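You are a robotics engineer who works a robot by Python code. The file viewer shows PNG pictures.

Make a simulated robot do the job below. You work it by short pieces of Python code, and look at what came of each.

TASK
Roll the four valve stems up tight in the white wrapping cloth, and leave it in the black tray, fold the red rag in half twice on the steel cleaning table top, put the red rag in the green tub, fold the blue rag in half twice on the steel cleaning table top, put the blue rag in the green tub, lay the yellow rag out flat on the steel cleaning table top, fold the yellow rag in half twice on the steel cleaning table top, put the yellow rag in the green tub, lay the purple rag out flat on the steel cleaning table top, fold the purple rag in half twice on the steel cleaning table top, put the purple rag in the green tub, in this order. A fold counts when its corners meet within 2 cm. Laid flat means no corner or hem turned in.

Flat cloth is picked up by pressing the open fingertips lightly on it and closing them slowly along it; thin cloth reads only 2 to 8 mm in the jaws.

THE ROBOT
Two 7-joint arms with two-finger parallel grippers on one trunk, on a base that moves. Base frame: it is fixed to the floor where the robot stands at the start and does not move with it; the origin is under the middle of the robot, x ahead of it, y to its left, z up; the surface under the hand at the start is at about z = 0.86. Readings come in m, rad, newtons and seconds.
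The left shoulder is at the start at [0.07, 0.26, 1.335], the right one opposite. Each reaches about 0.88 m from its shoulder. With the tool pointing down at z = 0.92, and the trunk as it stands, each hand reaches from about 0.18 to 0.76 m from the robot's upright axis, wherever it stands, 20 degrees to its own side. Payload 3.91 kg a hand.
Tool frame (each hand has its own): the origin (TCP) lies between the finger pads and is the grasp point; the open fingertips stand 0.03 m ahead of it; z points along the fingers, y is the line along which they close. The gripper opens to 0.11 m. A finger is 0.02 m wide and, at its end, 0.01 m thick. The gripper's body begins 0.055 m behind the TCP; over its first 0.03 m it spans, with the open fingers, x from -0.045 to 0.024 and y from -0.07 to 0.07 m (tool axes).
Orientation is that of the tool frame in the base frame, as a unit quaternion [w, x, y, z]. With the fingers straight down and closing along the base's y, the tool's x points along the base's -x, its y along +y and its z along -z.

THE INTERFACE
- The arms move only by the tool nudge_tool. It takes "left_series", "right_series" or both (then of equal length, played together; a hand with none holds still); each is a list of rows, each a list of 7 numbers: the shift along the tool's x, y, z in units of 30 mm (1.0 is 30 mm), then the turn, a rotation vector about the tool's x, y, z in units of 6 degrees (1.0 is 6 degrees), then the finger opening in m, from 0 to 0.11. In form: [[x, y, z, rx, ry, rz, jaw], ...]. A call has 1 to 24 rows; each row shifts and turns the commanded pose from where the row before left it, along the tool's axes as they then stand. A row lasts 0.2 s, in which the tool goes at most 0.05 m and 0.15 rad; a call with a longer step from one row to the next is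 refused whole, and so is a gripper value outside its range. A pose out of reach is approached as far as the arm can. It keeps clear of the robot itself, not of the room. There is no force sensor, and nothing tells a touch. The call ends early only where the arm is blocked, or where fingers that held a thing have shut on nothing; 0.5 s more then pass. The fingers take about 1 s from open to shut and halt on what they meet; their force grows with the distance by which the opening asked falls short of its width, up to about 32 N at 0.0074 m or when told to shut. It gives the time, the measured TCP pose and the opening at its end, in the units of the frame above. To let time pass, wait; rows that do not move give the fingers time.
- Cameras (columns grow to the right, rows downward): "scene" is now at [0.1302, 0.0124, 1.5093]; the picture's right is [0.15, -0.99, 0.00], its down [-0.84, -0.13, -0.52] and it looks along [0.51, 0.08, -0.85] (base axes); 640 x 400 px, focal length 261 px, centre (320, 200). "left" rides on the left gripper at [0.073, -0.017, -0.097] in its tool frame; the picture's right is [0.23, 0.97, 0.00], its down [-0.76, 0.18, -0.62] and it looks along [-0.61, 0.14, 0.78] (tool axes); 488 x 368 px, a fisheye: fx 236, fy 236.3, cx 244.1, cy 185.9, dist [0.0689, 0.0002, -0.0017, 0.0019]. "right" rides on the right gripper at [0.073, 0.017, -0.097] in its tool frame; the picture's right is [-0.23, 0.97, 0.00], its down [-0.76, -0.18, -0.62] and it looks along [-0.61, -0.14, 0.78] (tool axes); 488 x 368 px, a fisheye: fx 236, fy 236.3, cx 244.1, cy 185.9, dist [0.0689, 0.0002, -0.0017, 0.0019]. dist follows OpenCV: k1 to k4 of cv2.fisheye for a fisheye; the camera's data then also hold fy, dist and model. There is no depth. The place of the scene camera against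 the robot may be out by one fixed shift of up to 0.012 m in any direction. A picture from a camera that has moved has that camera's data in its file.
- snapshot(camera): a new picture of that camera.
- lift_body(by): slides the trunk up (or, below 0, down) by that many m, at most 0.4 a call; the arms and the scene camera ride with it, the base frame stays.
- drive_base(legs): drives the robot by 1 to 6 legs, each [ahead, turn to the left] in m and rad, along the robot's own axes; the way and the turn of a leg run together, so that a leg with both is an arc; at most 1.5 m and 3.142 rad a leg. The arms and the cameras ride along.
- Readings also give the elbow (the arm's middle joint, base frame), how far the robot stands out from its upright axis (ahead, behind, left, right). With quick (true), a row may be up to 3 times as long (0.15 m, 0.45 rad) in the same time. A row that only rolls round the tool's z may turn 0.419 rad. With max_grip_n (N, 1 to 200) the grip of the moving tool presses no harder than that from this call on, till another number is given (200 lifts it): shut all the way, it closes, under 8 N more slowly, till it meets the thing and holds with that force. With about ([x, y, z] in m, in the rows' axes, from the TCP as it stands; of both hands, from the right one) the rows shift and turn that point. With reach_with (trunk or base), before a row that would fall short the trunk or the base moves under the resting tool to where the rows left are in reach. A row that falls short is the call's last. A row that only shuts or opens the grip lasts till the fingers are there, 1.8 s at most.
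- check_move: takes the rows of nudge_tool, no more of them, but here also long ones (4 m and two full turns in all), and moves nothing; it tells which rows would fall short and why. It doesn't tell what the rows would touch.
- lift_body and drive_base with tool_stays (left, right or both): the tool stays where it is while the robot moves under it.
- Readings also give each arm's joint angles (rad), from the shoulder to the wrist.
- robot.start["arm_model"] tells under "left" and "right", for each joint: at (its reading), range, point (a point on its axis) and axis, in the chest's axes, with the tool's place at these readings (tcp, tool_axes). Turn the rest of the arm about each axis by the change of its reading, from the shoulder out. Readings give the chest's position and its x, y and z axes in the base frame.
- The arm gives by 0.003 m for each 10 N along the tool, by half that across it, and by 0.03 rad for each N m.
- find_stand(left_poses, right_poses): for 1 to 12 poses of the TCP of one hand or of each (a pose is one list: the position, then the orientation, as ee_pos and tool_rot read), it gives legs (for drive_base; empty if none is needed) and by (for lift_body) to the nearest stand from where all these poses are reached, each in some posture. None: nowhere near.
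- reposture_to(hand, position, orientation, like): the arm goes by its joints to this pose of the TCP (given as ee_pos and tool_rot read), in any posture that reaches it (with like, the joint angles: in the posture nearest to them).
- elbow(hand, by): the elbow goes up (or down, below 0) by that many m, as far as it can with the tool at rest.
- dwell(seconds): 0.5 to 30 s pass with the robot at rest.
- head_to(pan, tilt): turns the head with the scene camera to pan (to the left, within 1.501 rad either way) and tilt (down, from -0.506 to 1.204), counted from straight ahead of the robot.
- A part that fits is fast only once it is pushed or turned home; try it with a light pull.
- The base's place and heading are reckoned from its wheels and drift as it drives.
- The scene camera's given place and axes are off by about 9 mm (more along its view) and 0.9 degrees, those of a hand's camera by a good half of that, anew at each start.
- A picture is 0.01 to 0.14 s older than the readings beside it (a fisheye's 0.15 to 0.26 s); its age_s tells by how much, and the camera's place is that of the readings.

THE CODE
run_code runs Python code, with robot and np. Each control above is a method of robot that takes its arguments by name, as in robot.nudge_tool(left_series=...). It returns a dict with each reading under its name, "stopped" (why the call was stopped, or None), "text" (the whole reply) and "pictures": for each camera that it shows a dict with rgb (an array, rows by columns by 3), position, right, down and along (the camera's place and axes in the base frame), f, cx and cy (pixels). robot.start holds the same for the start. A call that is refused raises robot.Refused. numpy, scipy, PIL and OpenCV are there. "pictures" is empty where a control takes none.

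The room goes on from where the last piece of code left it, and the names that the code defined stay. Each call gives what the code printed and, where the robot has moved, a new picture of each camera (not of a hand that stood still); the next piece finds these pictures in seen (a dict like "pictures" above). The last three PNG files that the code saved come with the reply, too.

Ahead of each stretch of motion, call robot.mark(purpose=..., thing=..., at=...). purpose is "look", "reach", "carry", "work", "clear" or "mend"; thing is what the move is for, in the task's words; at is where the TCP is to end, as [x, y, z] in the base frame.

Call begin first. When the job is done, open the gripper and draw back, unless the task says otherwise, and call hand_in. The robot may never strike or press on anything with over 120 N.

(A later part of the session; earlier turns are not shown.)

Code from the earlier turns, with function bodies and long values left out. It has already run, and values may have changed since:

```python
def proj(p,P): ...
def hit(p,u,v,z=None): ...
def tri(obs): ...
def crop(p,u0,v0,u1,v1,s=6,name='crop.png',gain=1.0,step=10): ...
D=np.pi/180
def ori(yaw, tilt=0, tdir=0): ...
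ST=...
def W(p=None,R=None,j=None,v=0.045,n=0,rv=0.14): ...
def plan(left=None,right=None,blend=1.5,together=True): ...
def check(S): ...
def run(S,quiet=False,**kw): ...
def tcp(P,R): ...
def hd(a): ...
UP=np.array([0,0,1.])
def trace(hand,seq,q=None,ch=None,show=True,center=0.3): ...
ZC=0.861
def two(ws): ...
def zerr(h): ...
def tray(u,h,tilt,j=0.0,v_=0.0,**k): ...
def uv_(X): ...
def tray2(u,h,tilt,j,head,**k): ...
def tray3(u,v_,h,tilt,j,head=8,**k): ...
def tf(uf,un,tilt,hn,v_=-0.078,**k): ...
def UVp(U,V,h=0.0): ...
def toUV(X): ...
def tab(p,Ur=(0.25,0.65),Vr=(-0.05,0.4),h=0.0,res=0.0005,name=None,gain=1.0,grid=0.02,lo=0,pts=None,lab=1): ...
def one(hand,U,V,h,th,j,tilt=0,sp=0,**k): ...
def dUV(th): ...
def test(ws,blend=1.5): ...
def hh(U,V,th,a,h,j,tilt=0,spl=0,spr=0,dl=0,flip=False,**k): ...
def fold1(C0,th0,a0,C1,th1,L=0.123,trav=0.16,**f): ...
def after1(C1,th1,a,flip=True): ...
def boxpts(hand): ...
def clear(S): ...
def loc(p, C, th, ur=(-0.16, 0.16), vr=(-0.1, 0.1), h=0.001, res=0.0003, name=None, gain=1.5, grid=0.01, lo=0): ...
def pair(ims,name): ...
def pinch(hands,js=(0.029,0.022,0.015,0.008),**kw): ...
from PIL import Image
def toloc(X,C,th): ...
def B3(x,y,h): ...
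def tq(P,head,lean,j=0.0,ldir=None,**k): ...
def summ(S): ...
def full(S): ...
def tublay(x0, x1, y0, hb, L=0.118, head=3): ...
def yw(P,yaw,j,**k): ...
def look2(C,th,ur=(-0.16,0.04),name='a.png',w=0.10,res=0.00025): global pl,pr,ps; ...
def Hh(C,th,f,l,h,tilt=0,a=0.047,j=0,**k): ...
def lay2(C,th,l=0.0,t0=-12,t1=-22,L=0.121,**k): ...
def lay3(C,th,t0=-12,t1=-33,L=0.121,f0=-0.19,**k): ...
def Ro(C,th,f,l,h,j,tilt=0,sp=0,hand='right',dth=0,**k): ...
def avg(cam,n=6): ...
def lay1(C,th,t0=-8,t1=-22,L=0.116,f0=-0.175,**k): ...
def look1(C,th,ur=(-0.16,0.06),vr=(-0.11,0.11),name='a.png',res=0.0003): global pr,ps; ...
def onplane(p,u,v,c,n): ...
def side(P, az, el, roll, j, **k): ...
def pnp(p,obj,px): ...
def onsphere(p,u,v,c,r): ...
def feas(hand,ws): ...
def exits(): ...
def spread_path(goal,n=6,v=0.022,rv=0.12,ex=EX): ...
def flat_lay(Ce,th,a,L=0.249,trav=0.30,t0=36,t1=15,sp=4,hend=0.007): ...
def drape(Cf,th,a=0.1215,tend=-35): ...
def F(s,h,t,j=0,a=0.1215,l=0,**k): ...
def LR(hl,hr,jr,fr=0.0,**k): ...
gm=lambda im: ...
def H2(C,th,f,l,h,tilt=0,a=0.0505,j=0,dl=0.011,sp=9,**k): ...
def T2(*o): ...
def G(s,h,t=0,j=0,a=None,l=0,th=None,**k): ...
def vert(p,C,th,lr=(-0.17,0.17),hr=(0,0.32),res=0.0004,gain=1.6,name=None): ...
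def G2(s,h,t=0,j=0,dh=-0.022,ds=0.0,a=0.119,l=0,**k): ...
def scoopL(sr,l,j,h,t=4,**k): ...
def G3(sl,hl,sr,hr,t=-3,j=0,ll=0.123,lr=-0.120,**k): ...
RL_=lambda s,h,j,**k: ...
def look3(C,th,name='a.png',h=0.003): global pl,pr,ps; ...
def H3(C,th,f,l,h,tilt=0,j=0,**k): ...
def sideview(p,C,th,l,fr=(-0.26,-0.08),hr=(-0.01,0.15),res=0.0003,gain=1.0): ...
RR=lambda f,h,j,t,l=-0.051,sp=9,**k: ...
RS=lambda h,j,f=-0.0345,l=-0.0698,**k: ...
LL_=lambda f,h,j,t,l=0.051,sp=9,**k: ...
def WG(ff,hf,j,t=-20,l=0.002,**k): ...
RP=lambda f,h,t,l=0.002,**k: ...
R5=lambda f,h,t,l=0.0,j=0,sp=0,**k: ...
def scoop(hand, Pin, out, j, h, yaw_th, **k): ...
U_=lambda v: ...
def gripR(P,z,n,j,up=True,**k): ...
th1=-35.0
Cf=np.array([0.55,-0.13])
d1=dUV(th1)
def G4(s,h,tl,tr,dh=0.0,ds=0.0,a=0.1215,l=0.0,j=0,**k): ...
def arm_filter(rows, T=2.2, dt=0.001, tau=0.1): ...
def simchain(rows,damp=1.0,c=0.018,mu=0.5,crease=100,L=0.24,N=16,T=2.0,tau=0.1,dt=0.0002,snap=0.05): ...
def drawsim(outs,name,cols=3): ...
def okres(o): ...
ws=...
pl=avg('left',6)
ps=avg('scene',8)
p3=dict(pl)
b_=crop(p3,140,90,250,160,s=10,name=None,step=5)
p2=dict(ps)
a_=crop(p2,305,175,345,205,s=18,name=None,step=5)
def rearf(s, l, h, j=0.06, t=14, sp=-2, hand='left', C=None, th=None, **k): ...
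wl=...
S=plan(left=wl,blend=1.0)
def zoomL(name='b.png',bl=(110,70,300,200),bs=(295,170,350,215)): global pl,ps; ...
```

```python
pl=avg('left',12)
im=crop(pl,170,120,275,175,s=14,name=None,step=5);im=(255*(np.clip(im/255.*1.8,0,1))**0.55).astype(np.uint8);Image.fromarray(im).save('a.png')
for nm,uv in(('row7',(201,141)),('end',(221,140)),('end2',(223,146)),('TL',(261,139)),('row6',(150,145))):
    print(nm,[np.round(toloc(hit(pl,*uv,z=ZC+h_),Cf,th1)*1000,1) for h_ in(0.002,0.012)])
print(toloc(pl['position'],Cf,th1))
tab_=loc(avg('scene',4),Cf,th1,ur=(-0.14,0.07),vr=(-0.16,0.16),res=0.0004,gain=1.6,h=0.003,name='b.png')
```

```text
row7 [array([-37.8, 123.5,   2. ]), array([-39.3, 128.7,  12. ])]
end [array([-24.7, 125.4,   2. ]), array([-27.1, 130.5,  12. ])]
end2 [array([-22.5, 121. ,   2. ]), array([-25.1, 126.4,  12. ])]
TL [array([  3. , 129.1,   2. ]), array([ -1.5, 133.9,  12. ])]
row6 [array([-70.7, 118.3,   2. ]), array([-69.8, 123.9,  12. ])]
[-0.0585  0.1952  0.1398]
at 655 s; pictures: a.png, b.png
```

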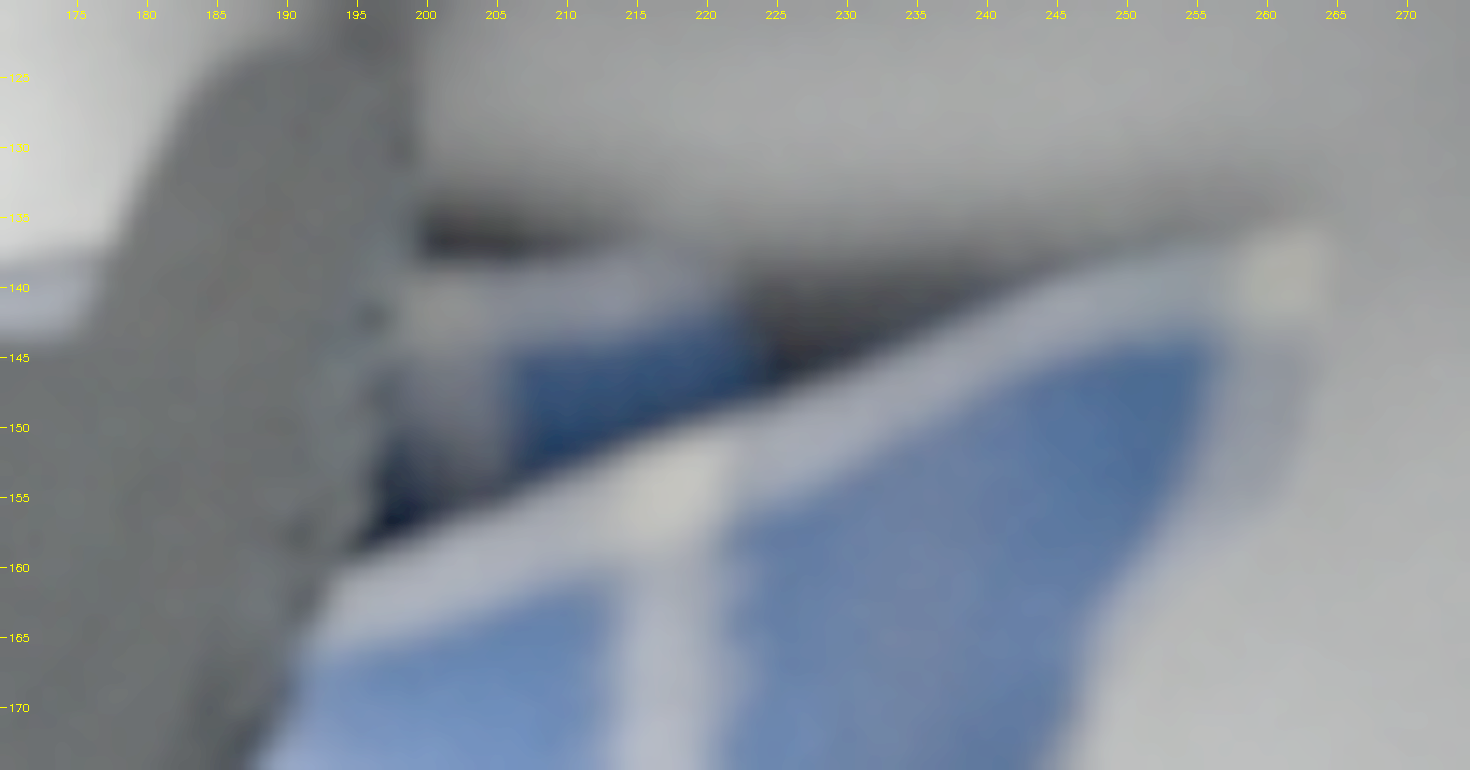

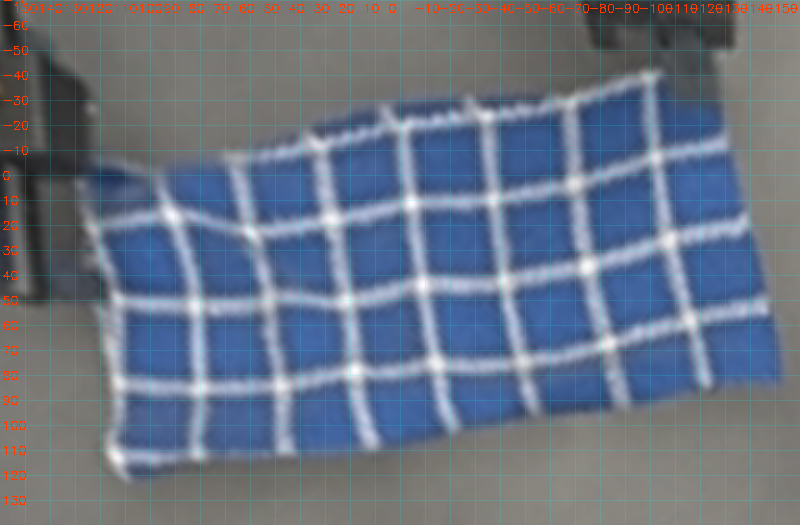

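```python
wl=[rearf(-0.052,0.1262,0.0005,v=0.005),rearf(-0.069,0.1235,0.0005,v=0.007)]
S=plan(left=wl,blend=1.0);print(check(S)[:60],len(S['left']))
robot.mark(purpose='mend',thing='blue rag',at=[float(x) for x in S['left'][-1][0]])
run(S);pl=avg('left',10)
im=crop(pl,150,110,290,185,s=10,name=None,step=5);im=(255*(np.clip(im/255.*1.8,0,1))**0.55).astype(np.uint8);Image.fromarray(im).save('a.png')
tab_=loc(avg('scene',4),Cf,th1,ur=(-0.16,0.07),vr=(-0.16,0.16),res=0.0004,gain=1.6,h=0.003,name='b.png')
```

```text
every row is in reach 5
left p=[0.6028 0.1098 0.9005] err_mm=[ 0.6 -0.8  1. ] rot_err=0.006 gap=0.0595 q=[ 1.49  0.24 -2.13  1.56 -0.83 -0.26  0.68]
t=656.8 stopped=None chest=[0.0562, -0.0014, 1.3379]
at 657 s; pictures: scene, left, a.png, b.png
```

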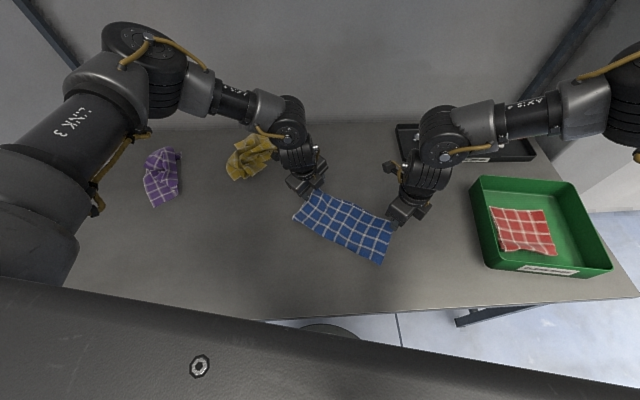

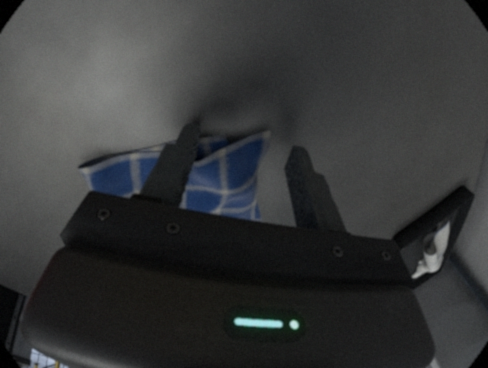

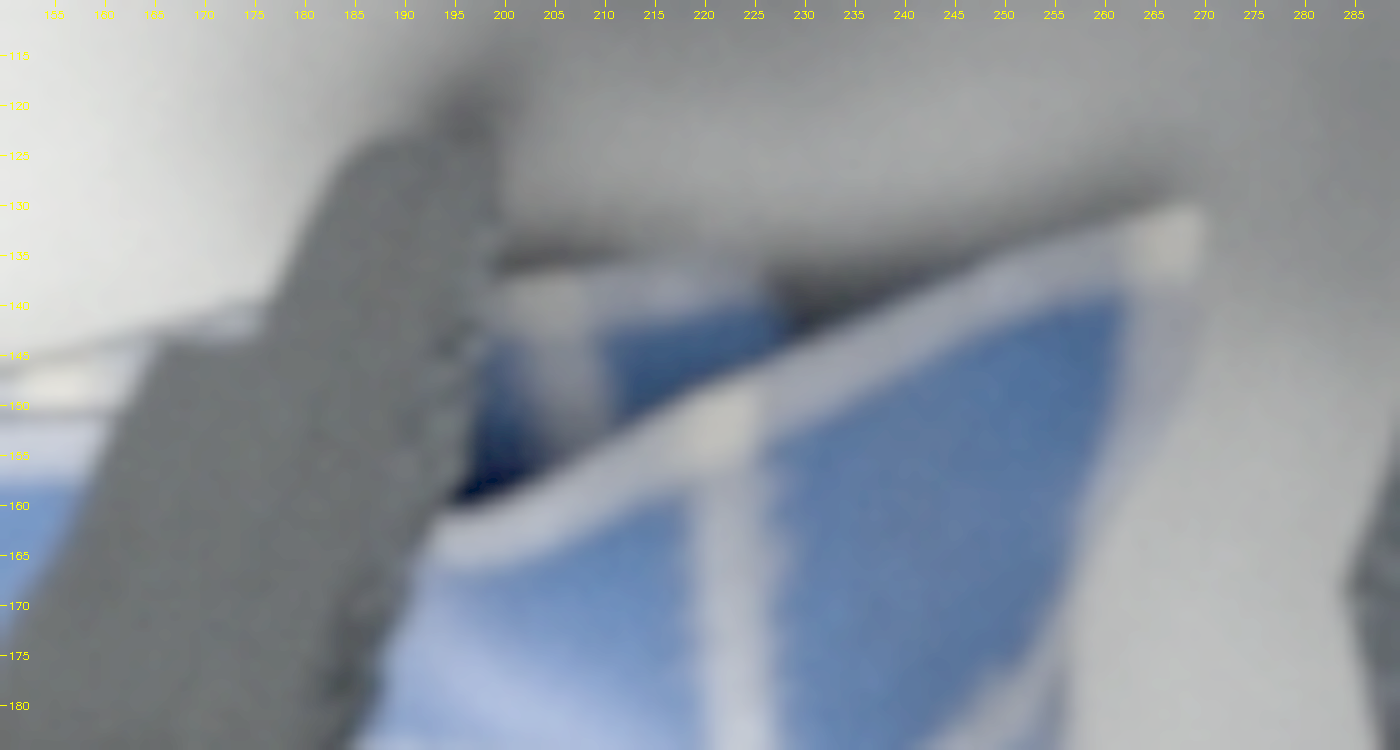

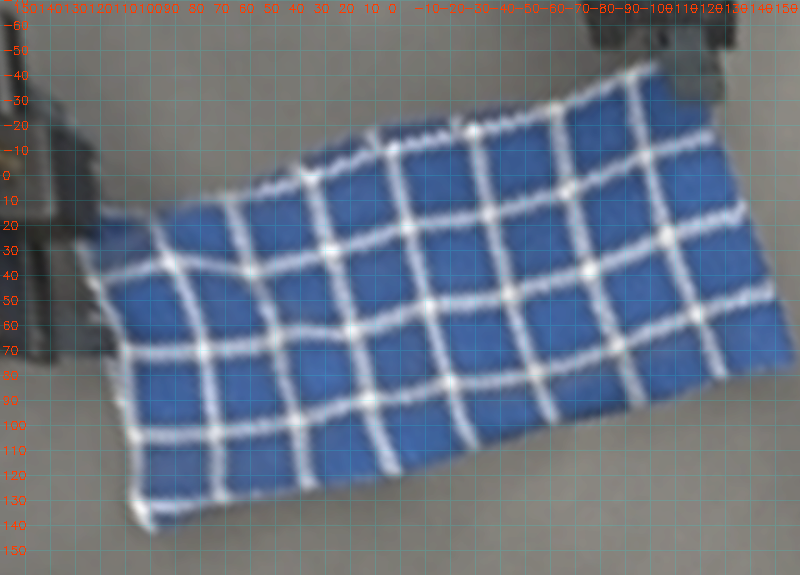

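```python
for nm,uv in(('row7',(205,139)),('end',(227,140)),('TL',(266,134)),('row6',(156,148)),('edge',(172,141)),('top row1',(222,152))):
    print(nm,[np.round(toloc(hit(pl,*uv,z=ZC+h_),Cf,th1)*1000,1) for h_ in(0.002,0.012)])
pair([loc(pl,Cf,th1,ur=(-0.15,0.02),vr=(0.06,0.16),res=0.0002,gain=2.0,h=0.003),loc(avg('scene',6),Cf,th1,ur=(-0.15,0.02),vr=(0.06,0.16),res=0.0002,gain=1.8,h=0.003)],'a.png')
```

```text
row7 [array([-57. , 122.4,   2. ]), array([-58.6, 127.5,  12. ])]
end [array([-42.3, 123. ,   2. ]), array([-45. , 128.1,  12. ])]
TL [array([-16.2, 130.5,   2. ]), array([-20.9, 135. ,  12. ])]
row6 [array([-88.2, 113.5,   2. ]), array([-87.6, 119.2,  12. ])]
edge [array([-78.1, 119.3,   2. ]), array([-78.2, 124.6,  12. ])]
top row1 [array([-44. , 113.6,   2. ]), array([-46.6, 119.3,  12. ])]
at 657 s; pictures: a.png
```

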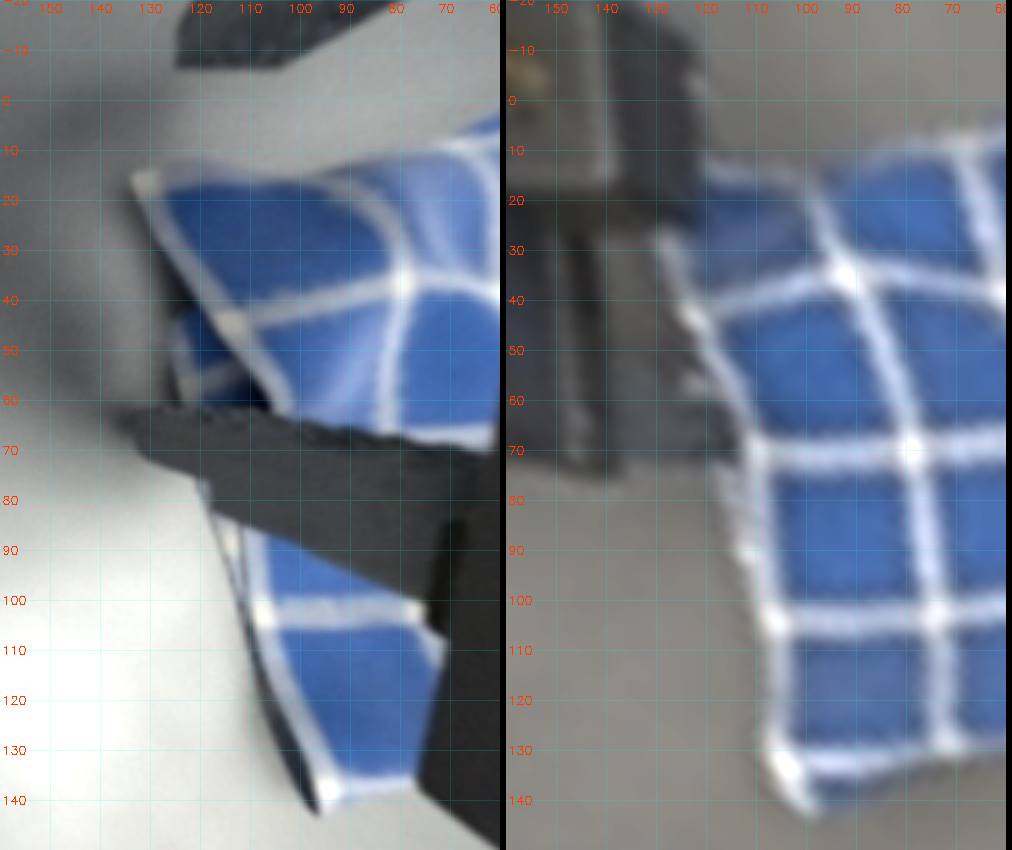

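```python
SL=lambda s,l:Cf+s*d1+l*dUV(th1+90)
Pin=SL(-0.079,0.102)
wl=[rearf(-0.069,0.1235,0.016,v=0.02),Ro(Cf,th1,-0.052,0.123,0.042,0.05,tilt=7,hand='left',dth=22,v=0.03,rv=0.2),scoop('left',Pin,70,0.032,0.040,45,v=0.03,rv=0.2),scoop('left',Pin,70,0.030,0.022,70,v=0.02,rv=0.2),scoop('left',Pin,70,0.030,0.004,70,v=0.012),scoop('left',Pin,70,0.030,0.0005,70,v=0.005)]
S=plan(left=wl,blend=1.2);print(clear(S).min(),check(S)[:60],len(S['left']));print(trace('left',S['left'],show=False)[::4])
robot.mark(purpose='mend',thing='blue rag',at=[float(x) for x in S['left'][-1][0]])
try: run(S)
except robot.Refused as e: print('refused',e)
zoomL(bl=(150,30,340,200))
```

```text
0.097 every row is in reach 14
[[ 1.3864  0.3066 -1.9087  1.5618 -0.9908 -0.3412  0.596   0.2193  0.    ]
 [ 1.4997  0.2457 -1.9905  1.5798 -1.1053 -0.1573  1.3846  0.2027  0.    ]
 [ 1.4948  0.2574 -1.9917  1.5837 -1.1315 -0.0808  2.1397  0.1811  0.    ]
 [ 1.3809  0.2576 -1.9226  1.4944 -1.1581 -0.1532  2.4543  0.0256  0.    ]]
refused row 3 steps farther than a row can; nothing moved
at 657 s; pictures: scene, b.png
```

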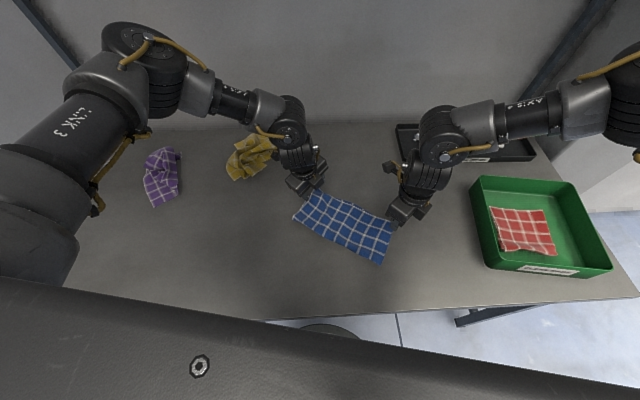

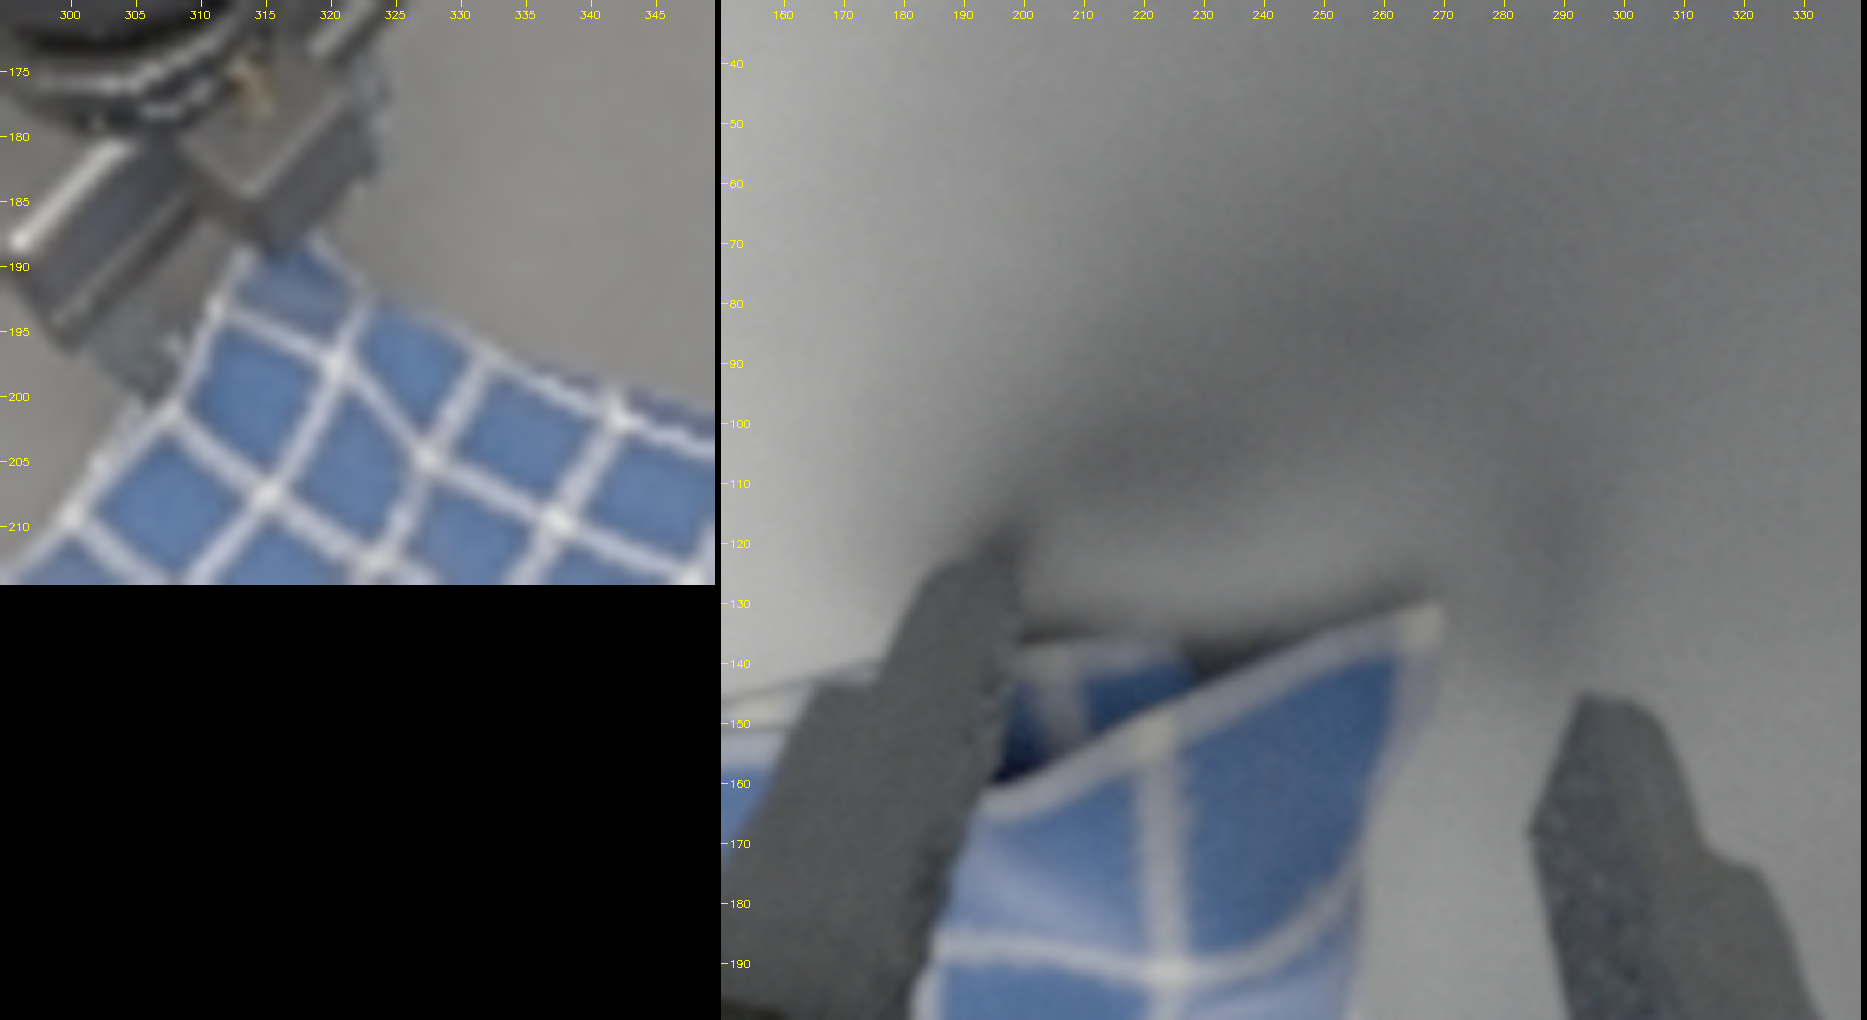

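```python
wl=[rearf(-0.069,0.1235,0.016,v=0.02),Ro(Cf,th1,-0.052,0.123,0.042,0.05,tilt=7,hand='left',dth=22,v=0.03),scoop('left',Pin,70,0.032,0.040,45,v=0.03),scoop('left',Pin,70,0.030,0.026,70,v=0.02)]
S=plan(left=wl,blend=1.2);print(clear(S).min(),check(S)[:60],len(S['left']))
robot.mark(purpose='mend',thing='blue rag',at=[float(x) for x in S['left'][-1][0]])
run(S);zoomL(bl=(150,30,340,200))
```

```text
0.097 every row is in reach 16
left p=[0.5648 0.1299 0.9173] err_mm=[ 0.9 -0.3  0.3] rot_err=0.005 gap=0.0296 q=[ 1.39  0.28 -1.84  1.53 -1.25 -0.16  2.47]
t=660.2 stopped=None chest=[0.0564, -0.0011, 1.3348]
at 660 s; pictures: scene, left, b.png
```

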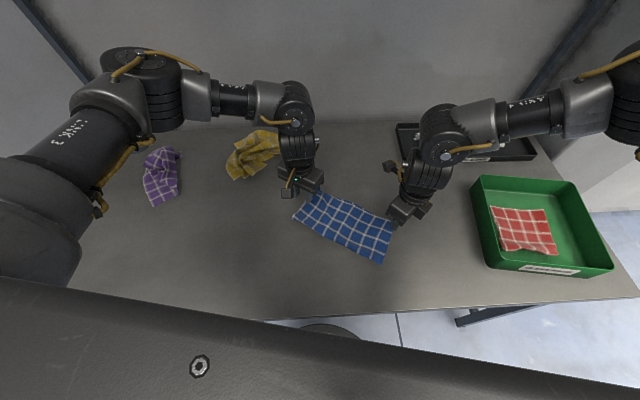

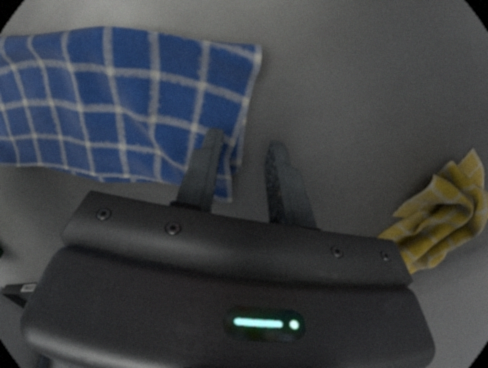

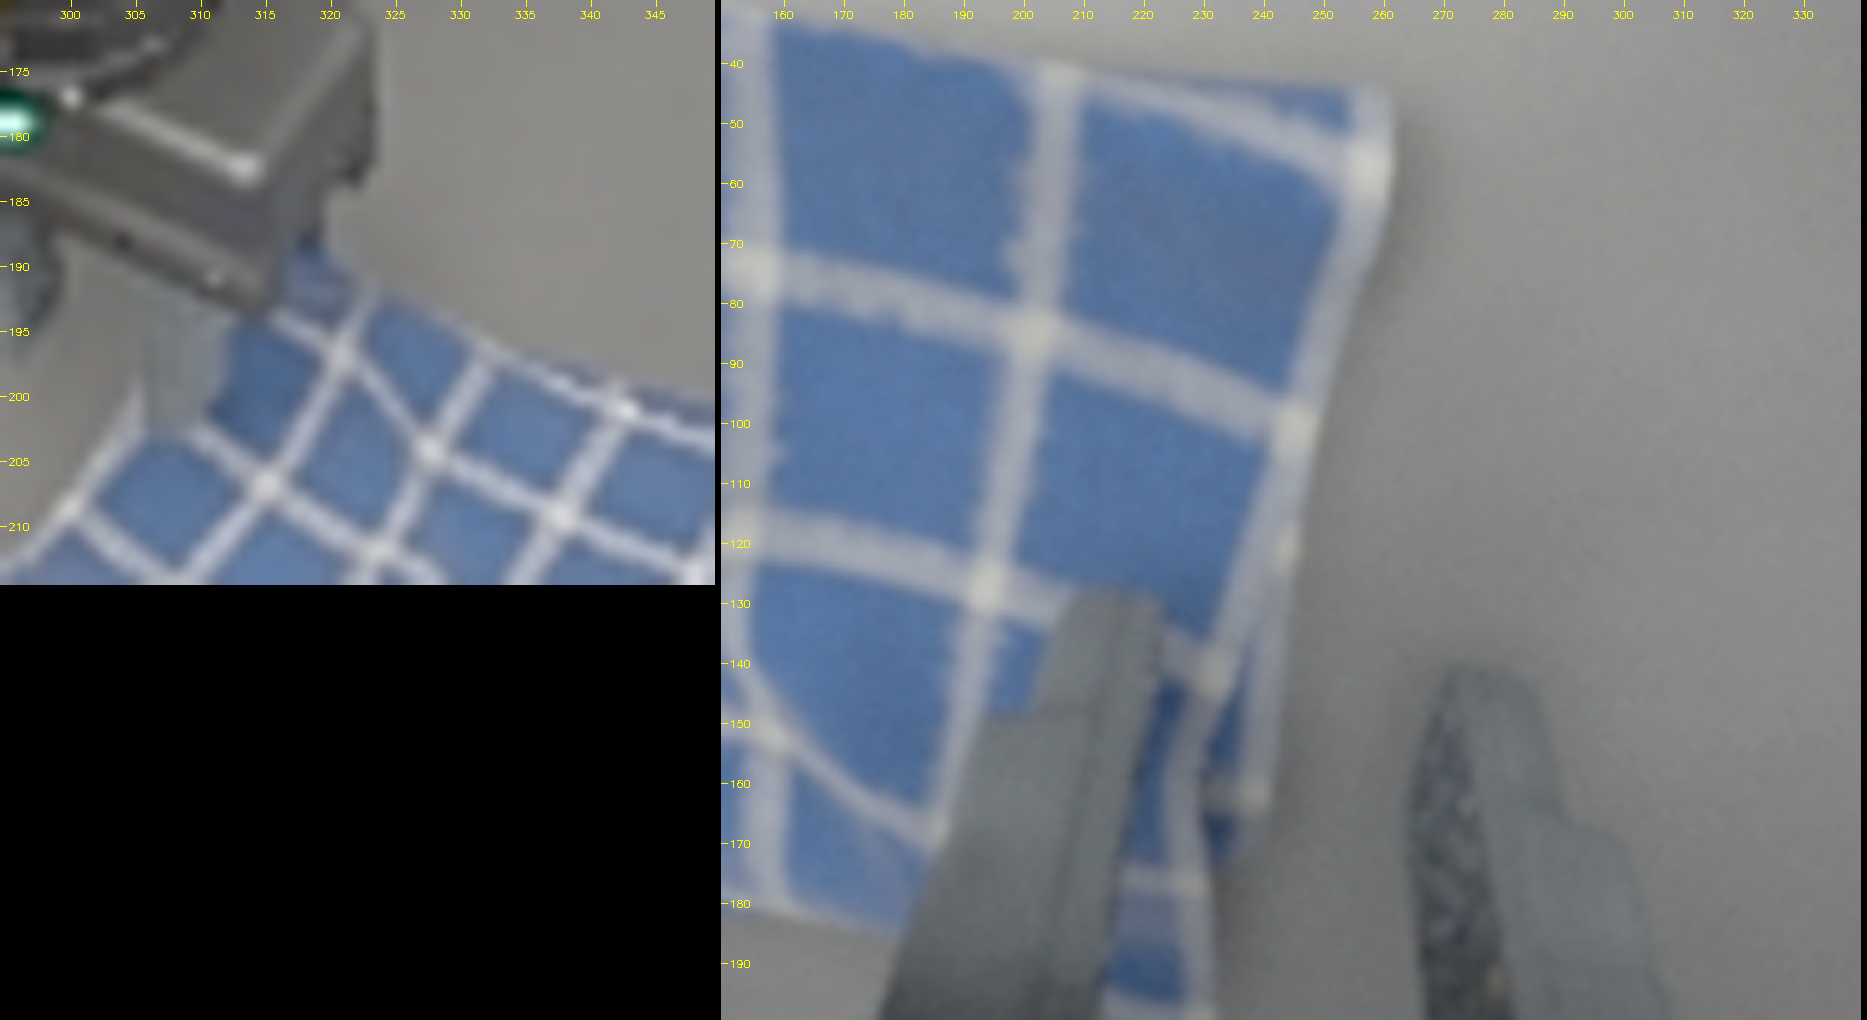

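```python
wl=[scoop('left',Pin,70,0.030,0.005,70,v=0.012),scoop('left',Pin,70,0.030,0.0004,70,v=0.004)]
S=plan(left=wl,blend=1.0)
S['left']+=[(w['p'],w['R'],j) for w,j in((scoop('left',Pin,70,j,0.0004,70),j) for j in(0.025,0.020,0.015,0.010,0.005))]
w=scoop('left',Pin,70,0.002,0.0006,70);S['left']+=[(w['p'],w['R'],0.0),(w['p']+UP*0.0002,w['R'],0.0),(w['p']+UP*0.0002,w['R'],0.0)]
robot.mark(purpose='mend',thing='blue rag',at=[float(x) for x in S['left'][-1][0]])
run(S)
Pg=Pin+0.001*dUV(70)
S=plan(left=[one('left',*Pg,0.012,70,0,v=0.008),one('left',*(Pg+0.008*dUV(-20)),0.032,70,0,v=0.012)]);run(S)
zoomL(bl=(150,60,340,220))
```

```text
left p=[0.5596 0.1165 0.8929] err_mm=[ 0.5 -0.5  1.1] rot_err=0.005 gap=0.0000 q=[ 1.34  0.24 -1.85  1.48 -1.23 -0.19  2.46]
t=662.7 stopped=None chest=[0.0563, -0.0012, 1.3348]
left p=[0.5673 0.1132 0.9236] err_mm=[ 0.6 -1.1  0.6] rot_err=0.005 gap=0.0000 q=[ 1.39  0.24 -1.81  1.51 -1.28 -0.16  2.48]
t=664.1 stopped=None chest=[0.0563, -0.0012, 1.3348]
at 664 s; pictures: scene, left, b.png
```

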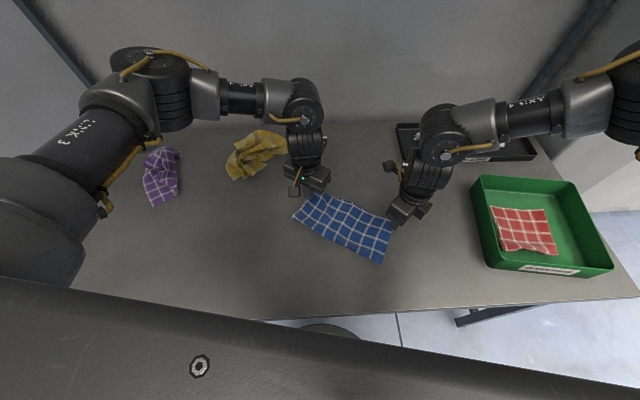

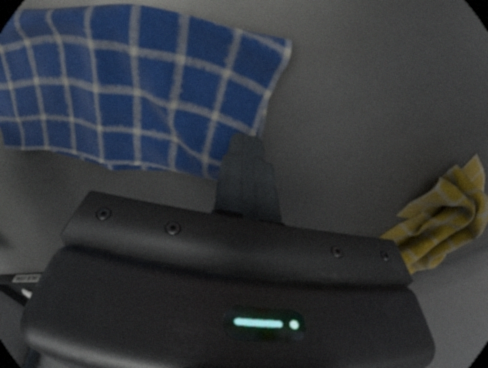

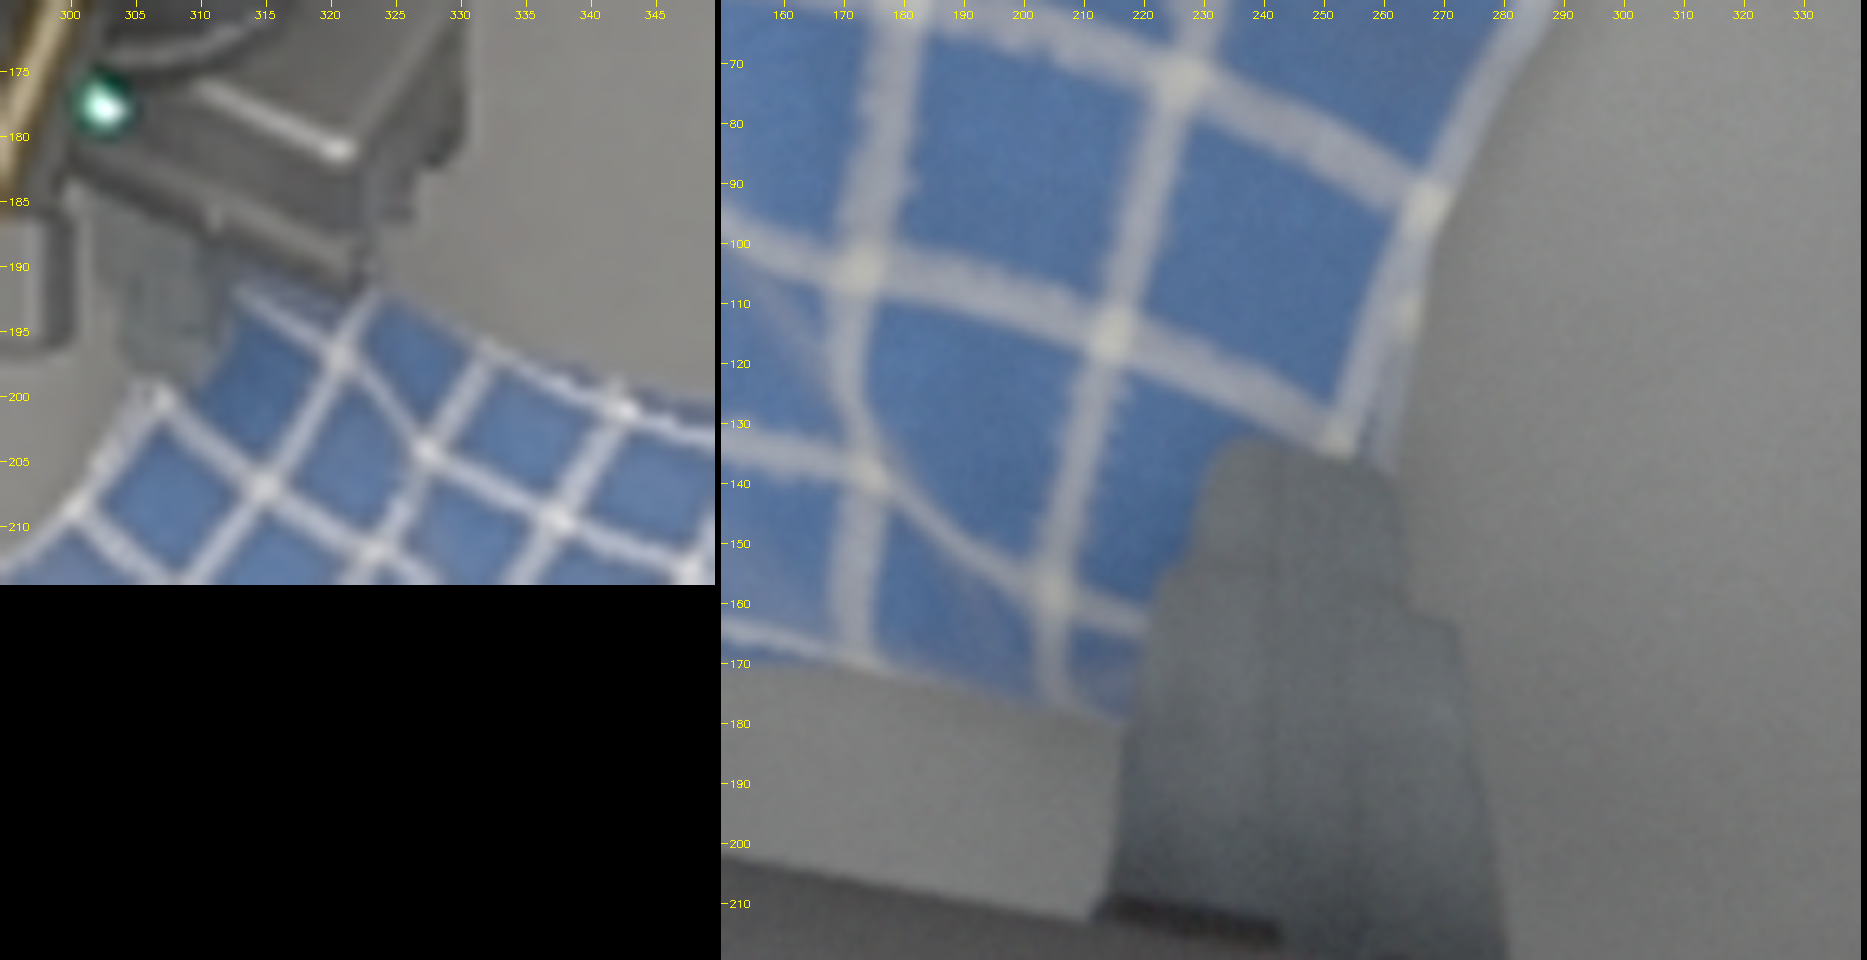

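```python
Pin=SL(-0.079,0.100)
sc=lambda j,h,**k:scoop('left',Pin,70,j,h,70,tilt=-4,**k)
S=plan(left=[sc(0.028,0.020,v=0.012,n=3),sc(0.028,0.005,v=0.012),sc(0.028,-0.0008,v=0.005)],blend=1.0)
S['left']+=[(w['p'],w['R'],w['j']) for w in(sc(0.024,-0.001),sc(0.019,-0.0013),sc(0.014,-0.0014))]
robot.mark(purpose='mend',thing='blue rag',at=[float(x) for x in S['left'][-1][0]])
run(S);zoomL(bl=(170,70,320,200))
```

```text
left p=[0.5621 0.1228 0.892 ] err_mm=[ 1.3 -0.2  2.5] rot_err=0.004 gap=0.0126 q=[ 1.33  0.29 -1.83  1.48 -1.17 -0.15  2.39]
t=666.4 stopped=None chest=[0.0558, -0.0012, 1.3359]
at 666 s; pictures: scene, left, b.png
```

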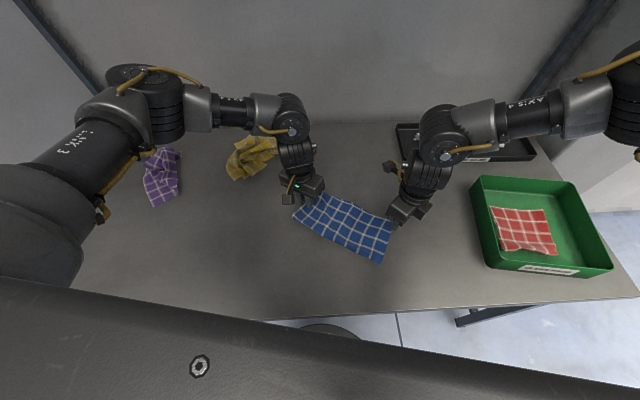

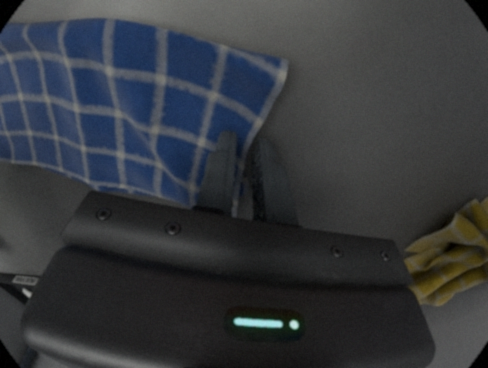

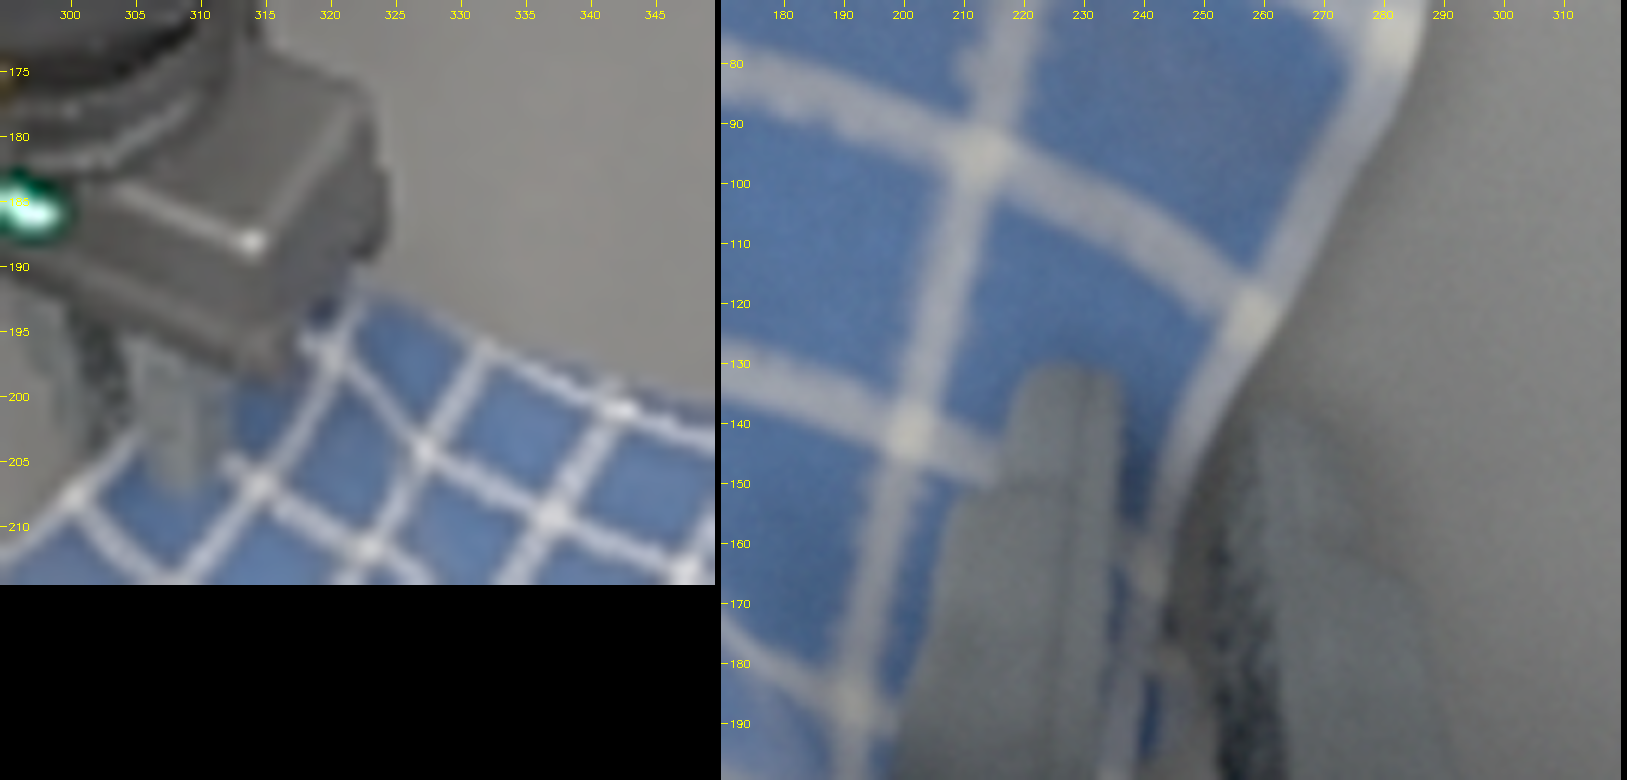

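```python
w1=sc(0.009,-0.0013);w2=sc(0.004,-0.001)
run({'left':[(w1['p'],w1['R'],0.009),(w2['p'],w2['R'],0.0),(w2['p']+UP*0.0003,w2['R'],0.0),(w2['p']+UP*0.0003,w2['R'],0.0)]})
if ST['rd']['left_finger_gap']>0.001:
    Pg=Pin+0.002*dUV(70)
    S=plan(left=[one('left',*Pg,0.012,70,0,tilt=-4,v=0.008),one('left',*(Pg+0.008*dUV(-20)),0.032,70,0,tilt=-4,v=0.012)]);run(S)
zoomL(bl=(150,60,340,220))
```

```text
left p=[0.5603 0.1179 0.8939] err_mm=[ 1.2 -0.4  3.7] rot_err=0.007 gap=0.0075 q=[ 1.33  0.29 -1.83  1.5  -1.18 -0.16  2.41]
t=667.3 stopped=None chest=[0.0558, -0.0012, 1.3359]
left p=[0.5668 0.1149 0.9236] err_mm=[ 0.2 -0.6  0.7] rot_err=0.005 gap=0.0024 q=[ 1.38  0.29 -1.79  1.52 -1.23 -0.13  2.44]
t=669.0 stopped=None chest=[0.0564, -0.0013, 1.3359]
at 669 s; pictures: scene, left, b.png
```

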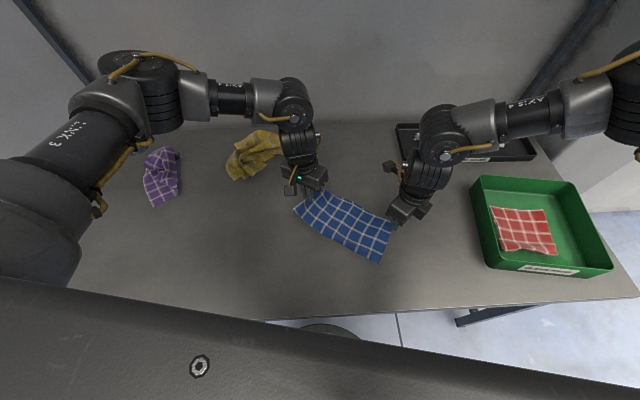

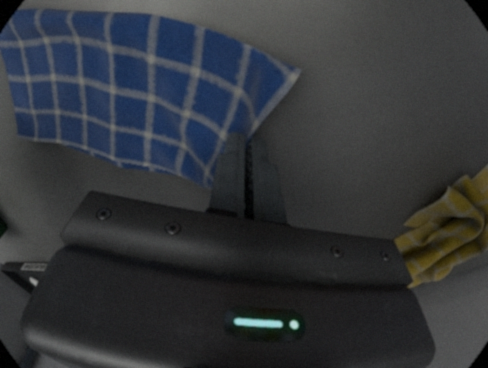

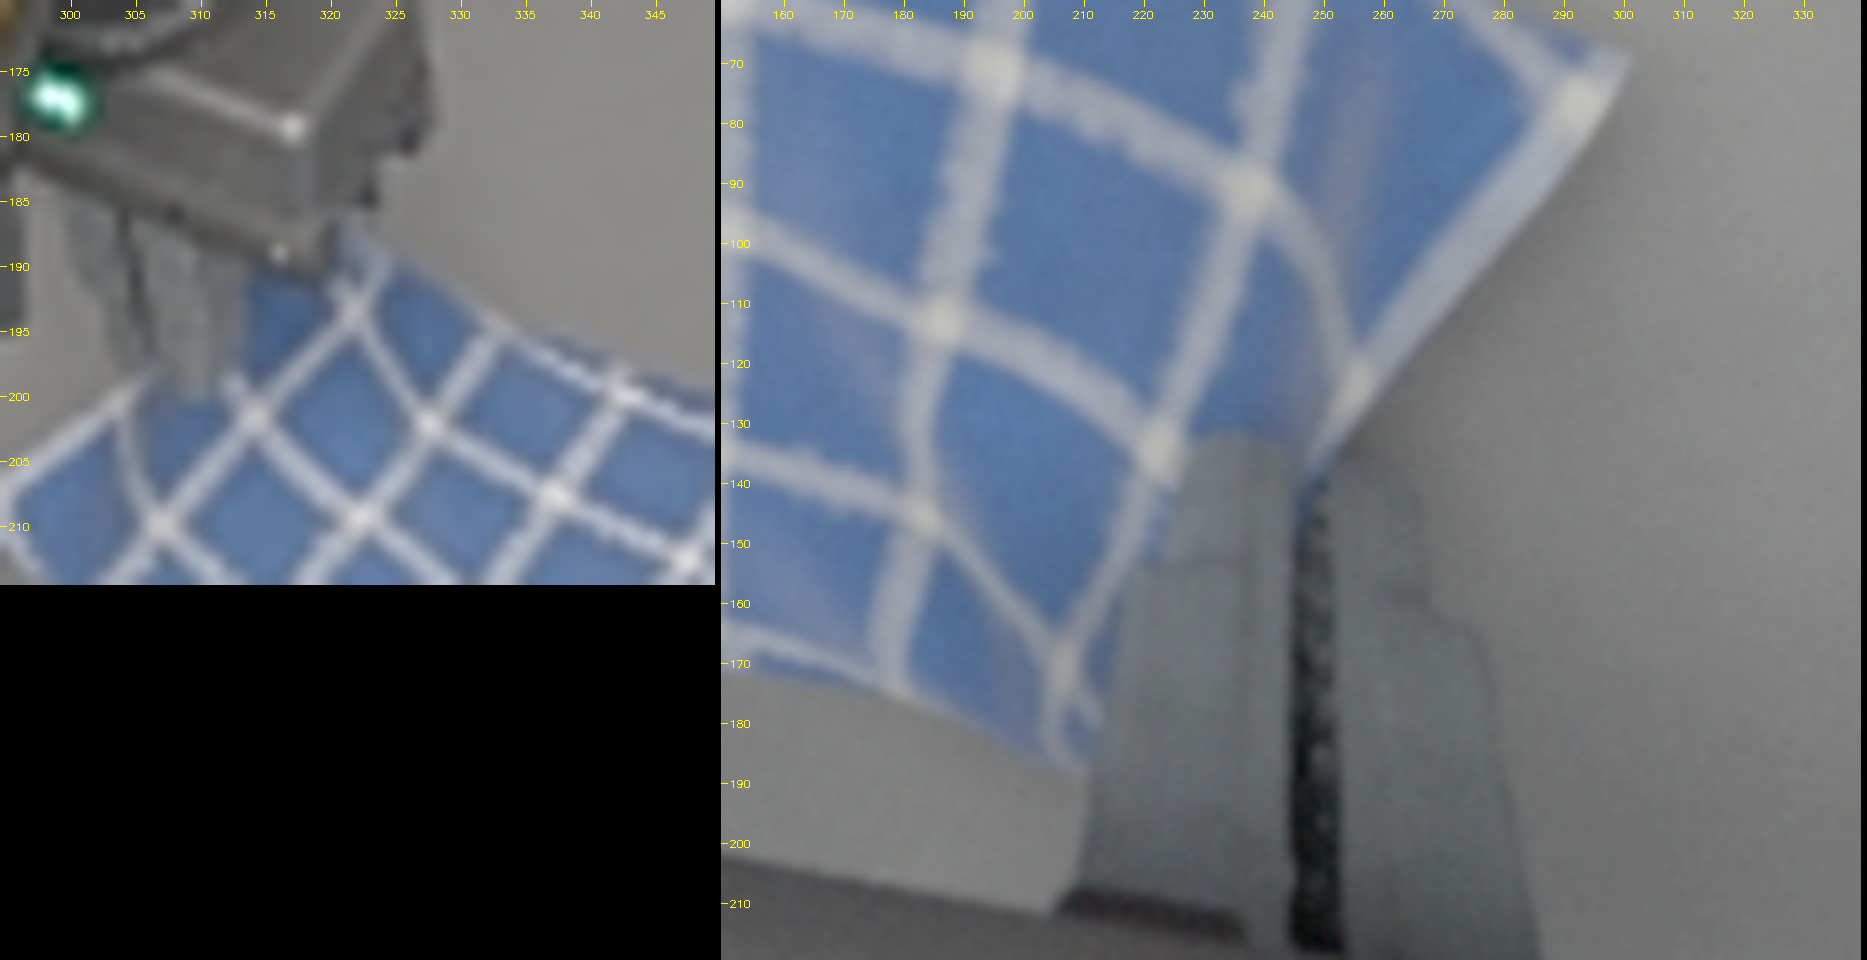

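```python
def rsw(s,l,h,yaw,sp,th,j=0.03,**k):
    R=ori(yaw,sp,th+90);return W(tcp(UVp(*SL(s,l),h),R),R,j,**k)
wr=[rsw(0.032,-0.095,0.045,215,3,0,v=0.035),rsw(0.034,-0.06,0.045,180,7,30,v=0.035),rsw(0.035,-0.03,0.04,150,10,60,v=0.035)]
S=plan(right=wr);print(clear(S),check(S)[:60]);print(trace('right',S['right'],show=False)[::3])
p_,R_,_=S['right'][-1];cam=p_+R_@np.array([0.073,0.017,-0.097]);print(toloc(cam,Cf,th1))
X=UVp(*SL(-0.04,0.115),0.02);d_=X-cam;print(np.degrees(np.arccos(d_@(R_@np.array([-0.61,-0.14,0.78]))/np.linalg.norm(d_))))
```

```text
[0.091 0.091 0.094 0.094 0.083 0.073 0.065 0.06  0.056 0.048 0.039 0.026 0.022] every row is in reach
[[ 1.5458  0.2744 -2.0729  1.7796 -1.061  -0.1101 -1.003   0.0811  0.    ]
 [ 1.5291  0.2542 -2.0223  1.7017 -1.062  -0.0813 -0.6747  0.1122  0.    ]
 [ 1.5159  0.2236 -1.9997  1.5928 -1.053   0.0035 -0.3509  0.1078  0.    ]
 [ 1.5099  0.1545 -2.0065  1.4464 -1.0593  0.1145 -0.023   0.1087  0.    ]
 [ 1.5069  0.0837 -2.0335  1.3057 -1.0651  0.2274  0.2133  0.0369  0.    ]]
[ 0.1301 -0.0387  0.1524]
31.367176211844235
at 669 s; pictures: scene
```

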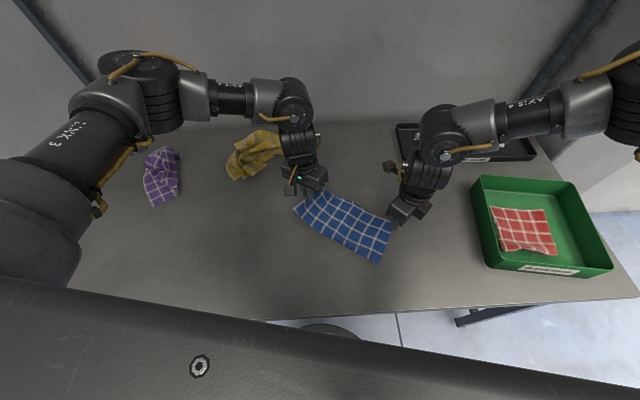

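```python
wr=[rsw(0.033,-0.10,0.045,215,3,0,v=0.035),rsw(0.037,-0.075,0.045,180,7,30,v=0.035),rsw(0.040,-0.058,0.04,148,12,58,v=0.035)]
wl=[one('left',*SL(-0.060,0.104),0.036,67,0,tilt=-4),one('left',*SL(-0.048,0.105),0.038,63,0,tilt=-4,sp=4),one('left',*SL(-0.038,0.105),0.038,60,0,tilt=-5,sp=8)]
S=plan(left=wl,right=wr);print(clear(S),check(S)[:60])
assert clear(S).min()>0.018
robot.mark(purpose='mend',thing='blue rag',at=[float(x) for x in S['left'][-1][0]])
run(S);pr=avg('right',6);pl=avg('left',3)
X=UVp(*SL(-0.005,0.115),0.02);u_,v_=proj(pr,X).astype(int);print(u_,v_)
p3=dict(pr);p3['rgb']=gm(pr['rgb']);crop(p3,max(u_-70,0),max(v_-55,0),u_+70,v_+55,s=8,name='a.png');
```

```text
[0.091 0.089 0.091 0.096 0.085 0.075 0.067 0.062 0.061 0.057 0.05  0.04  0.037] every row is in reach
left p=[0.592  0.0987 0.929 ] err_mm=[ 0.2 -0.6  0.4] rot_err=0.006 gap=0.0024 q=[ 1.39  0.3  -1.79  1.52 -1.13 -0.18  2.24]
right p=[ 0.5705 -0.0871  0.9301] err_mm=[ 0.7 -0.5 -0.2] rot_err=0.004 gap=0.0296 q=[ 1.44  0.19 -1.89  1.36 -1.18  0.15  0.18]
t=672.1 stopped=None chest=[0.0564, -0.0014, 1.3351]
85 206
at 672 s; pictures: scene, right, left, a.png
```

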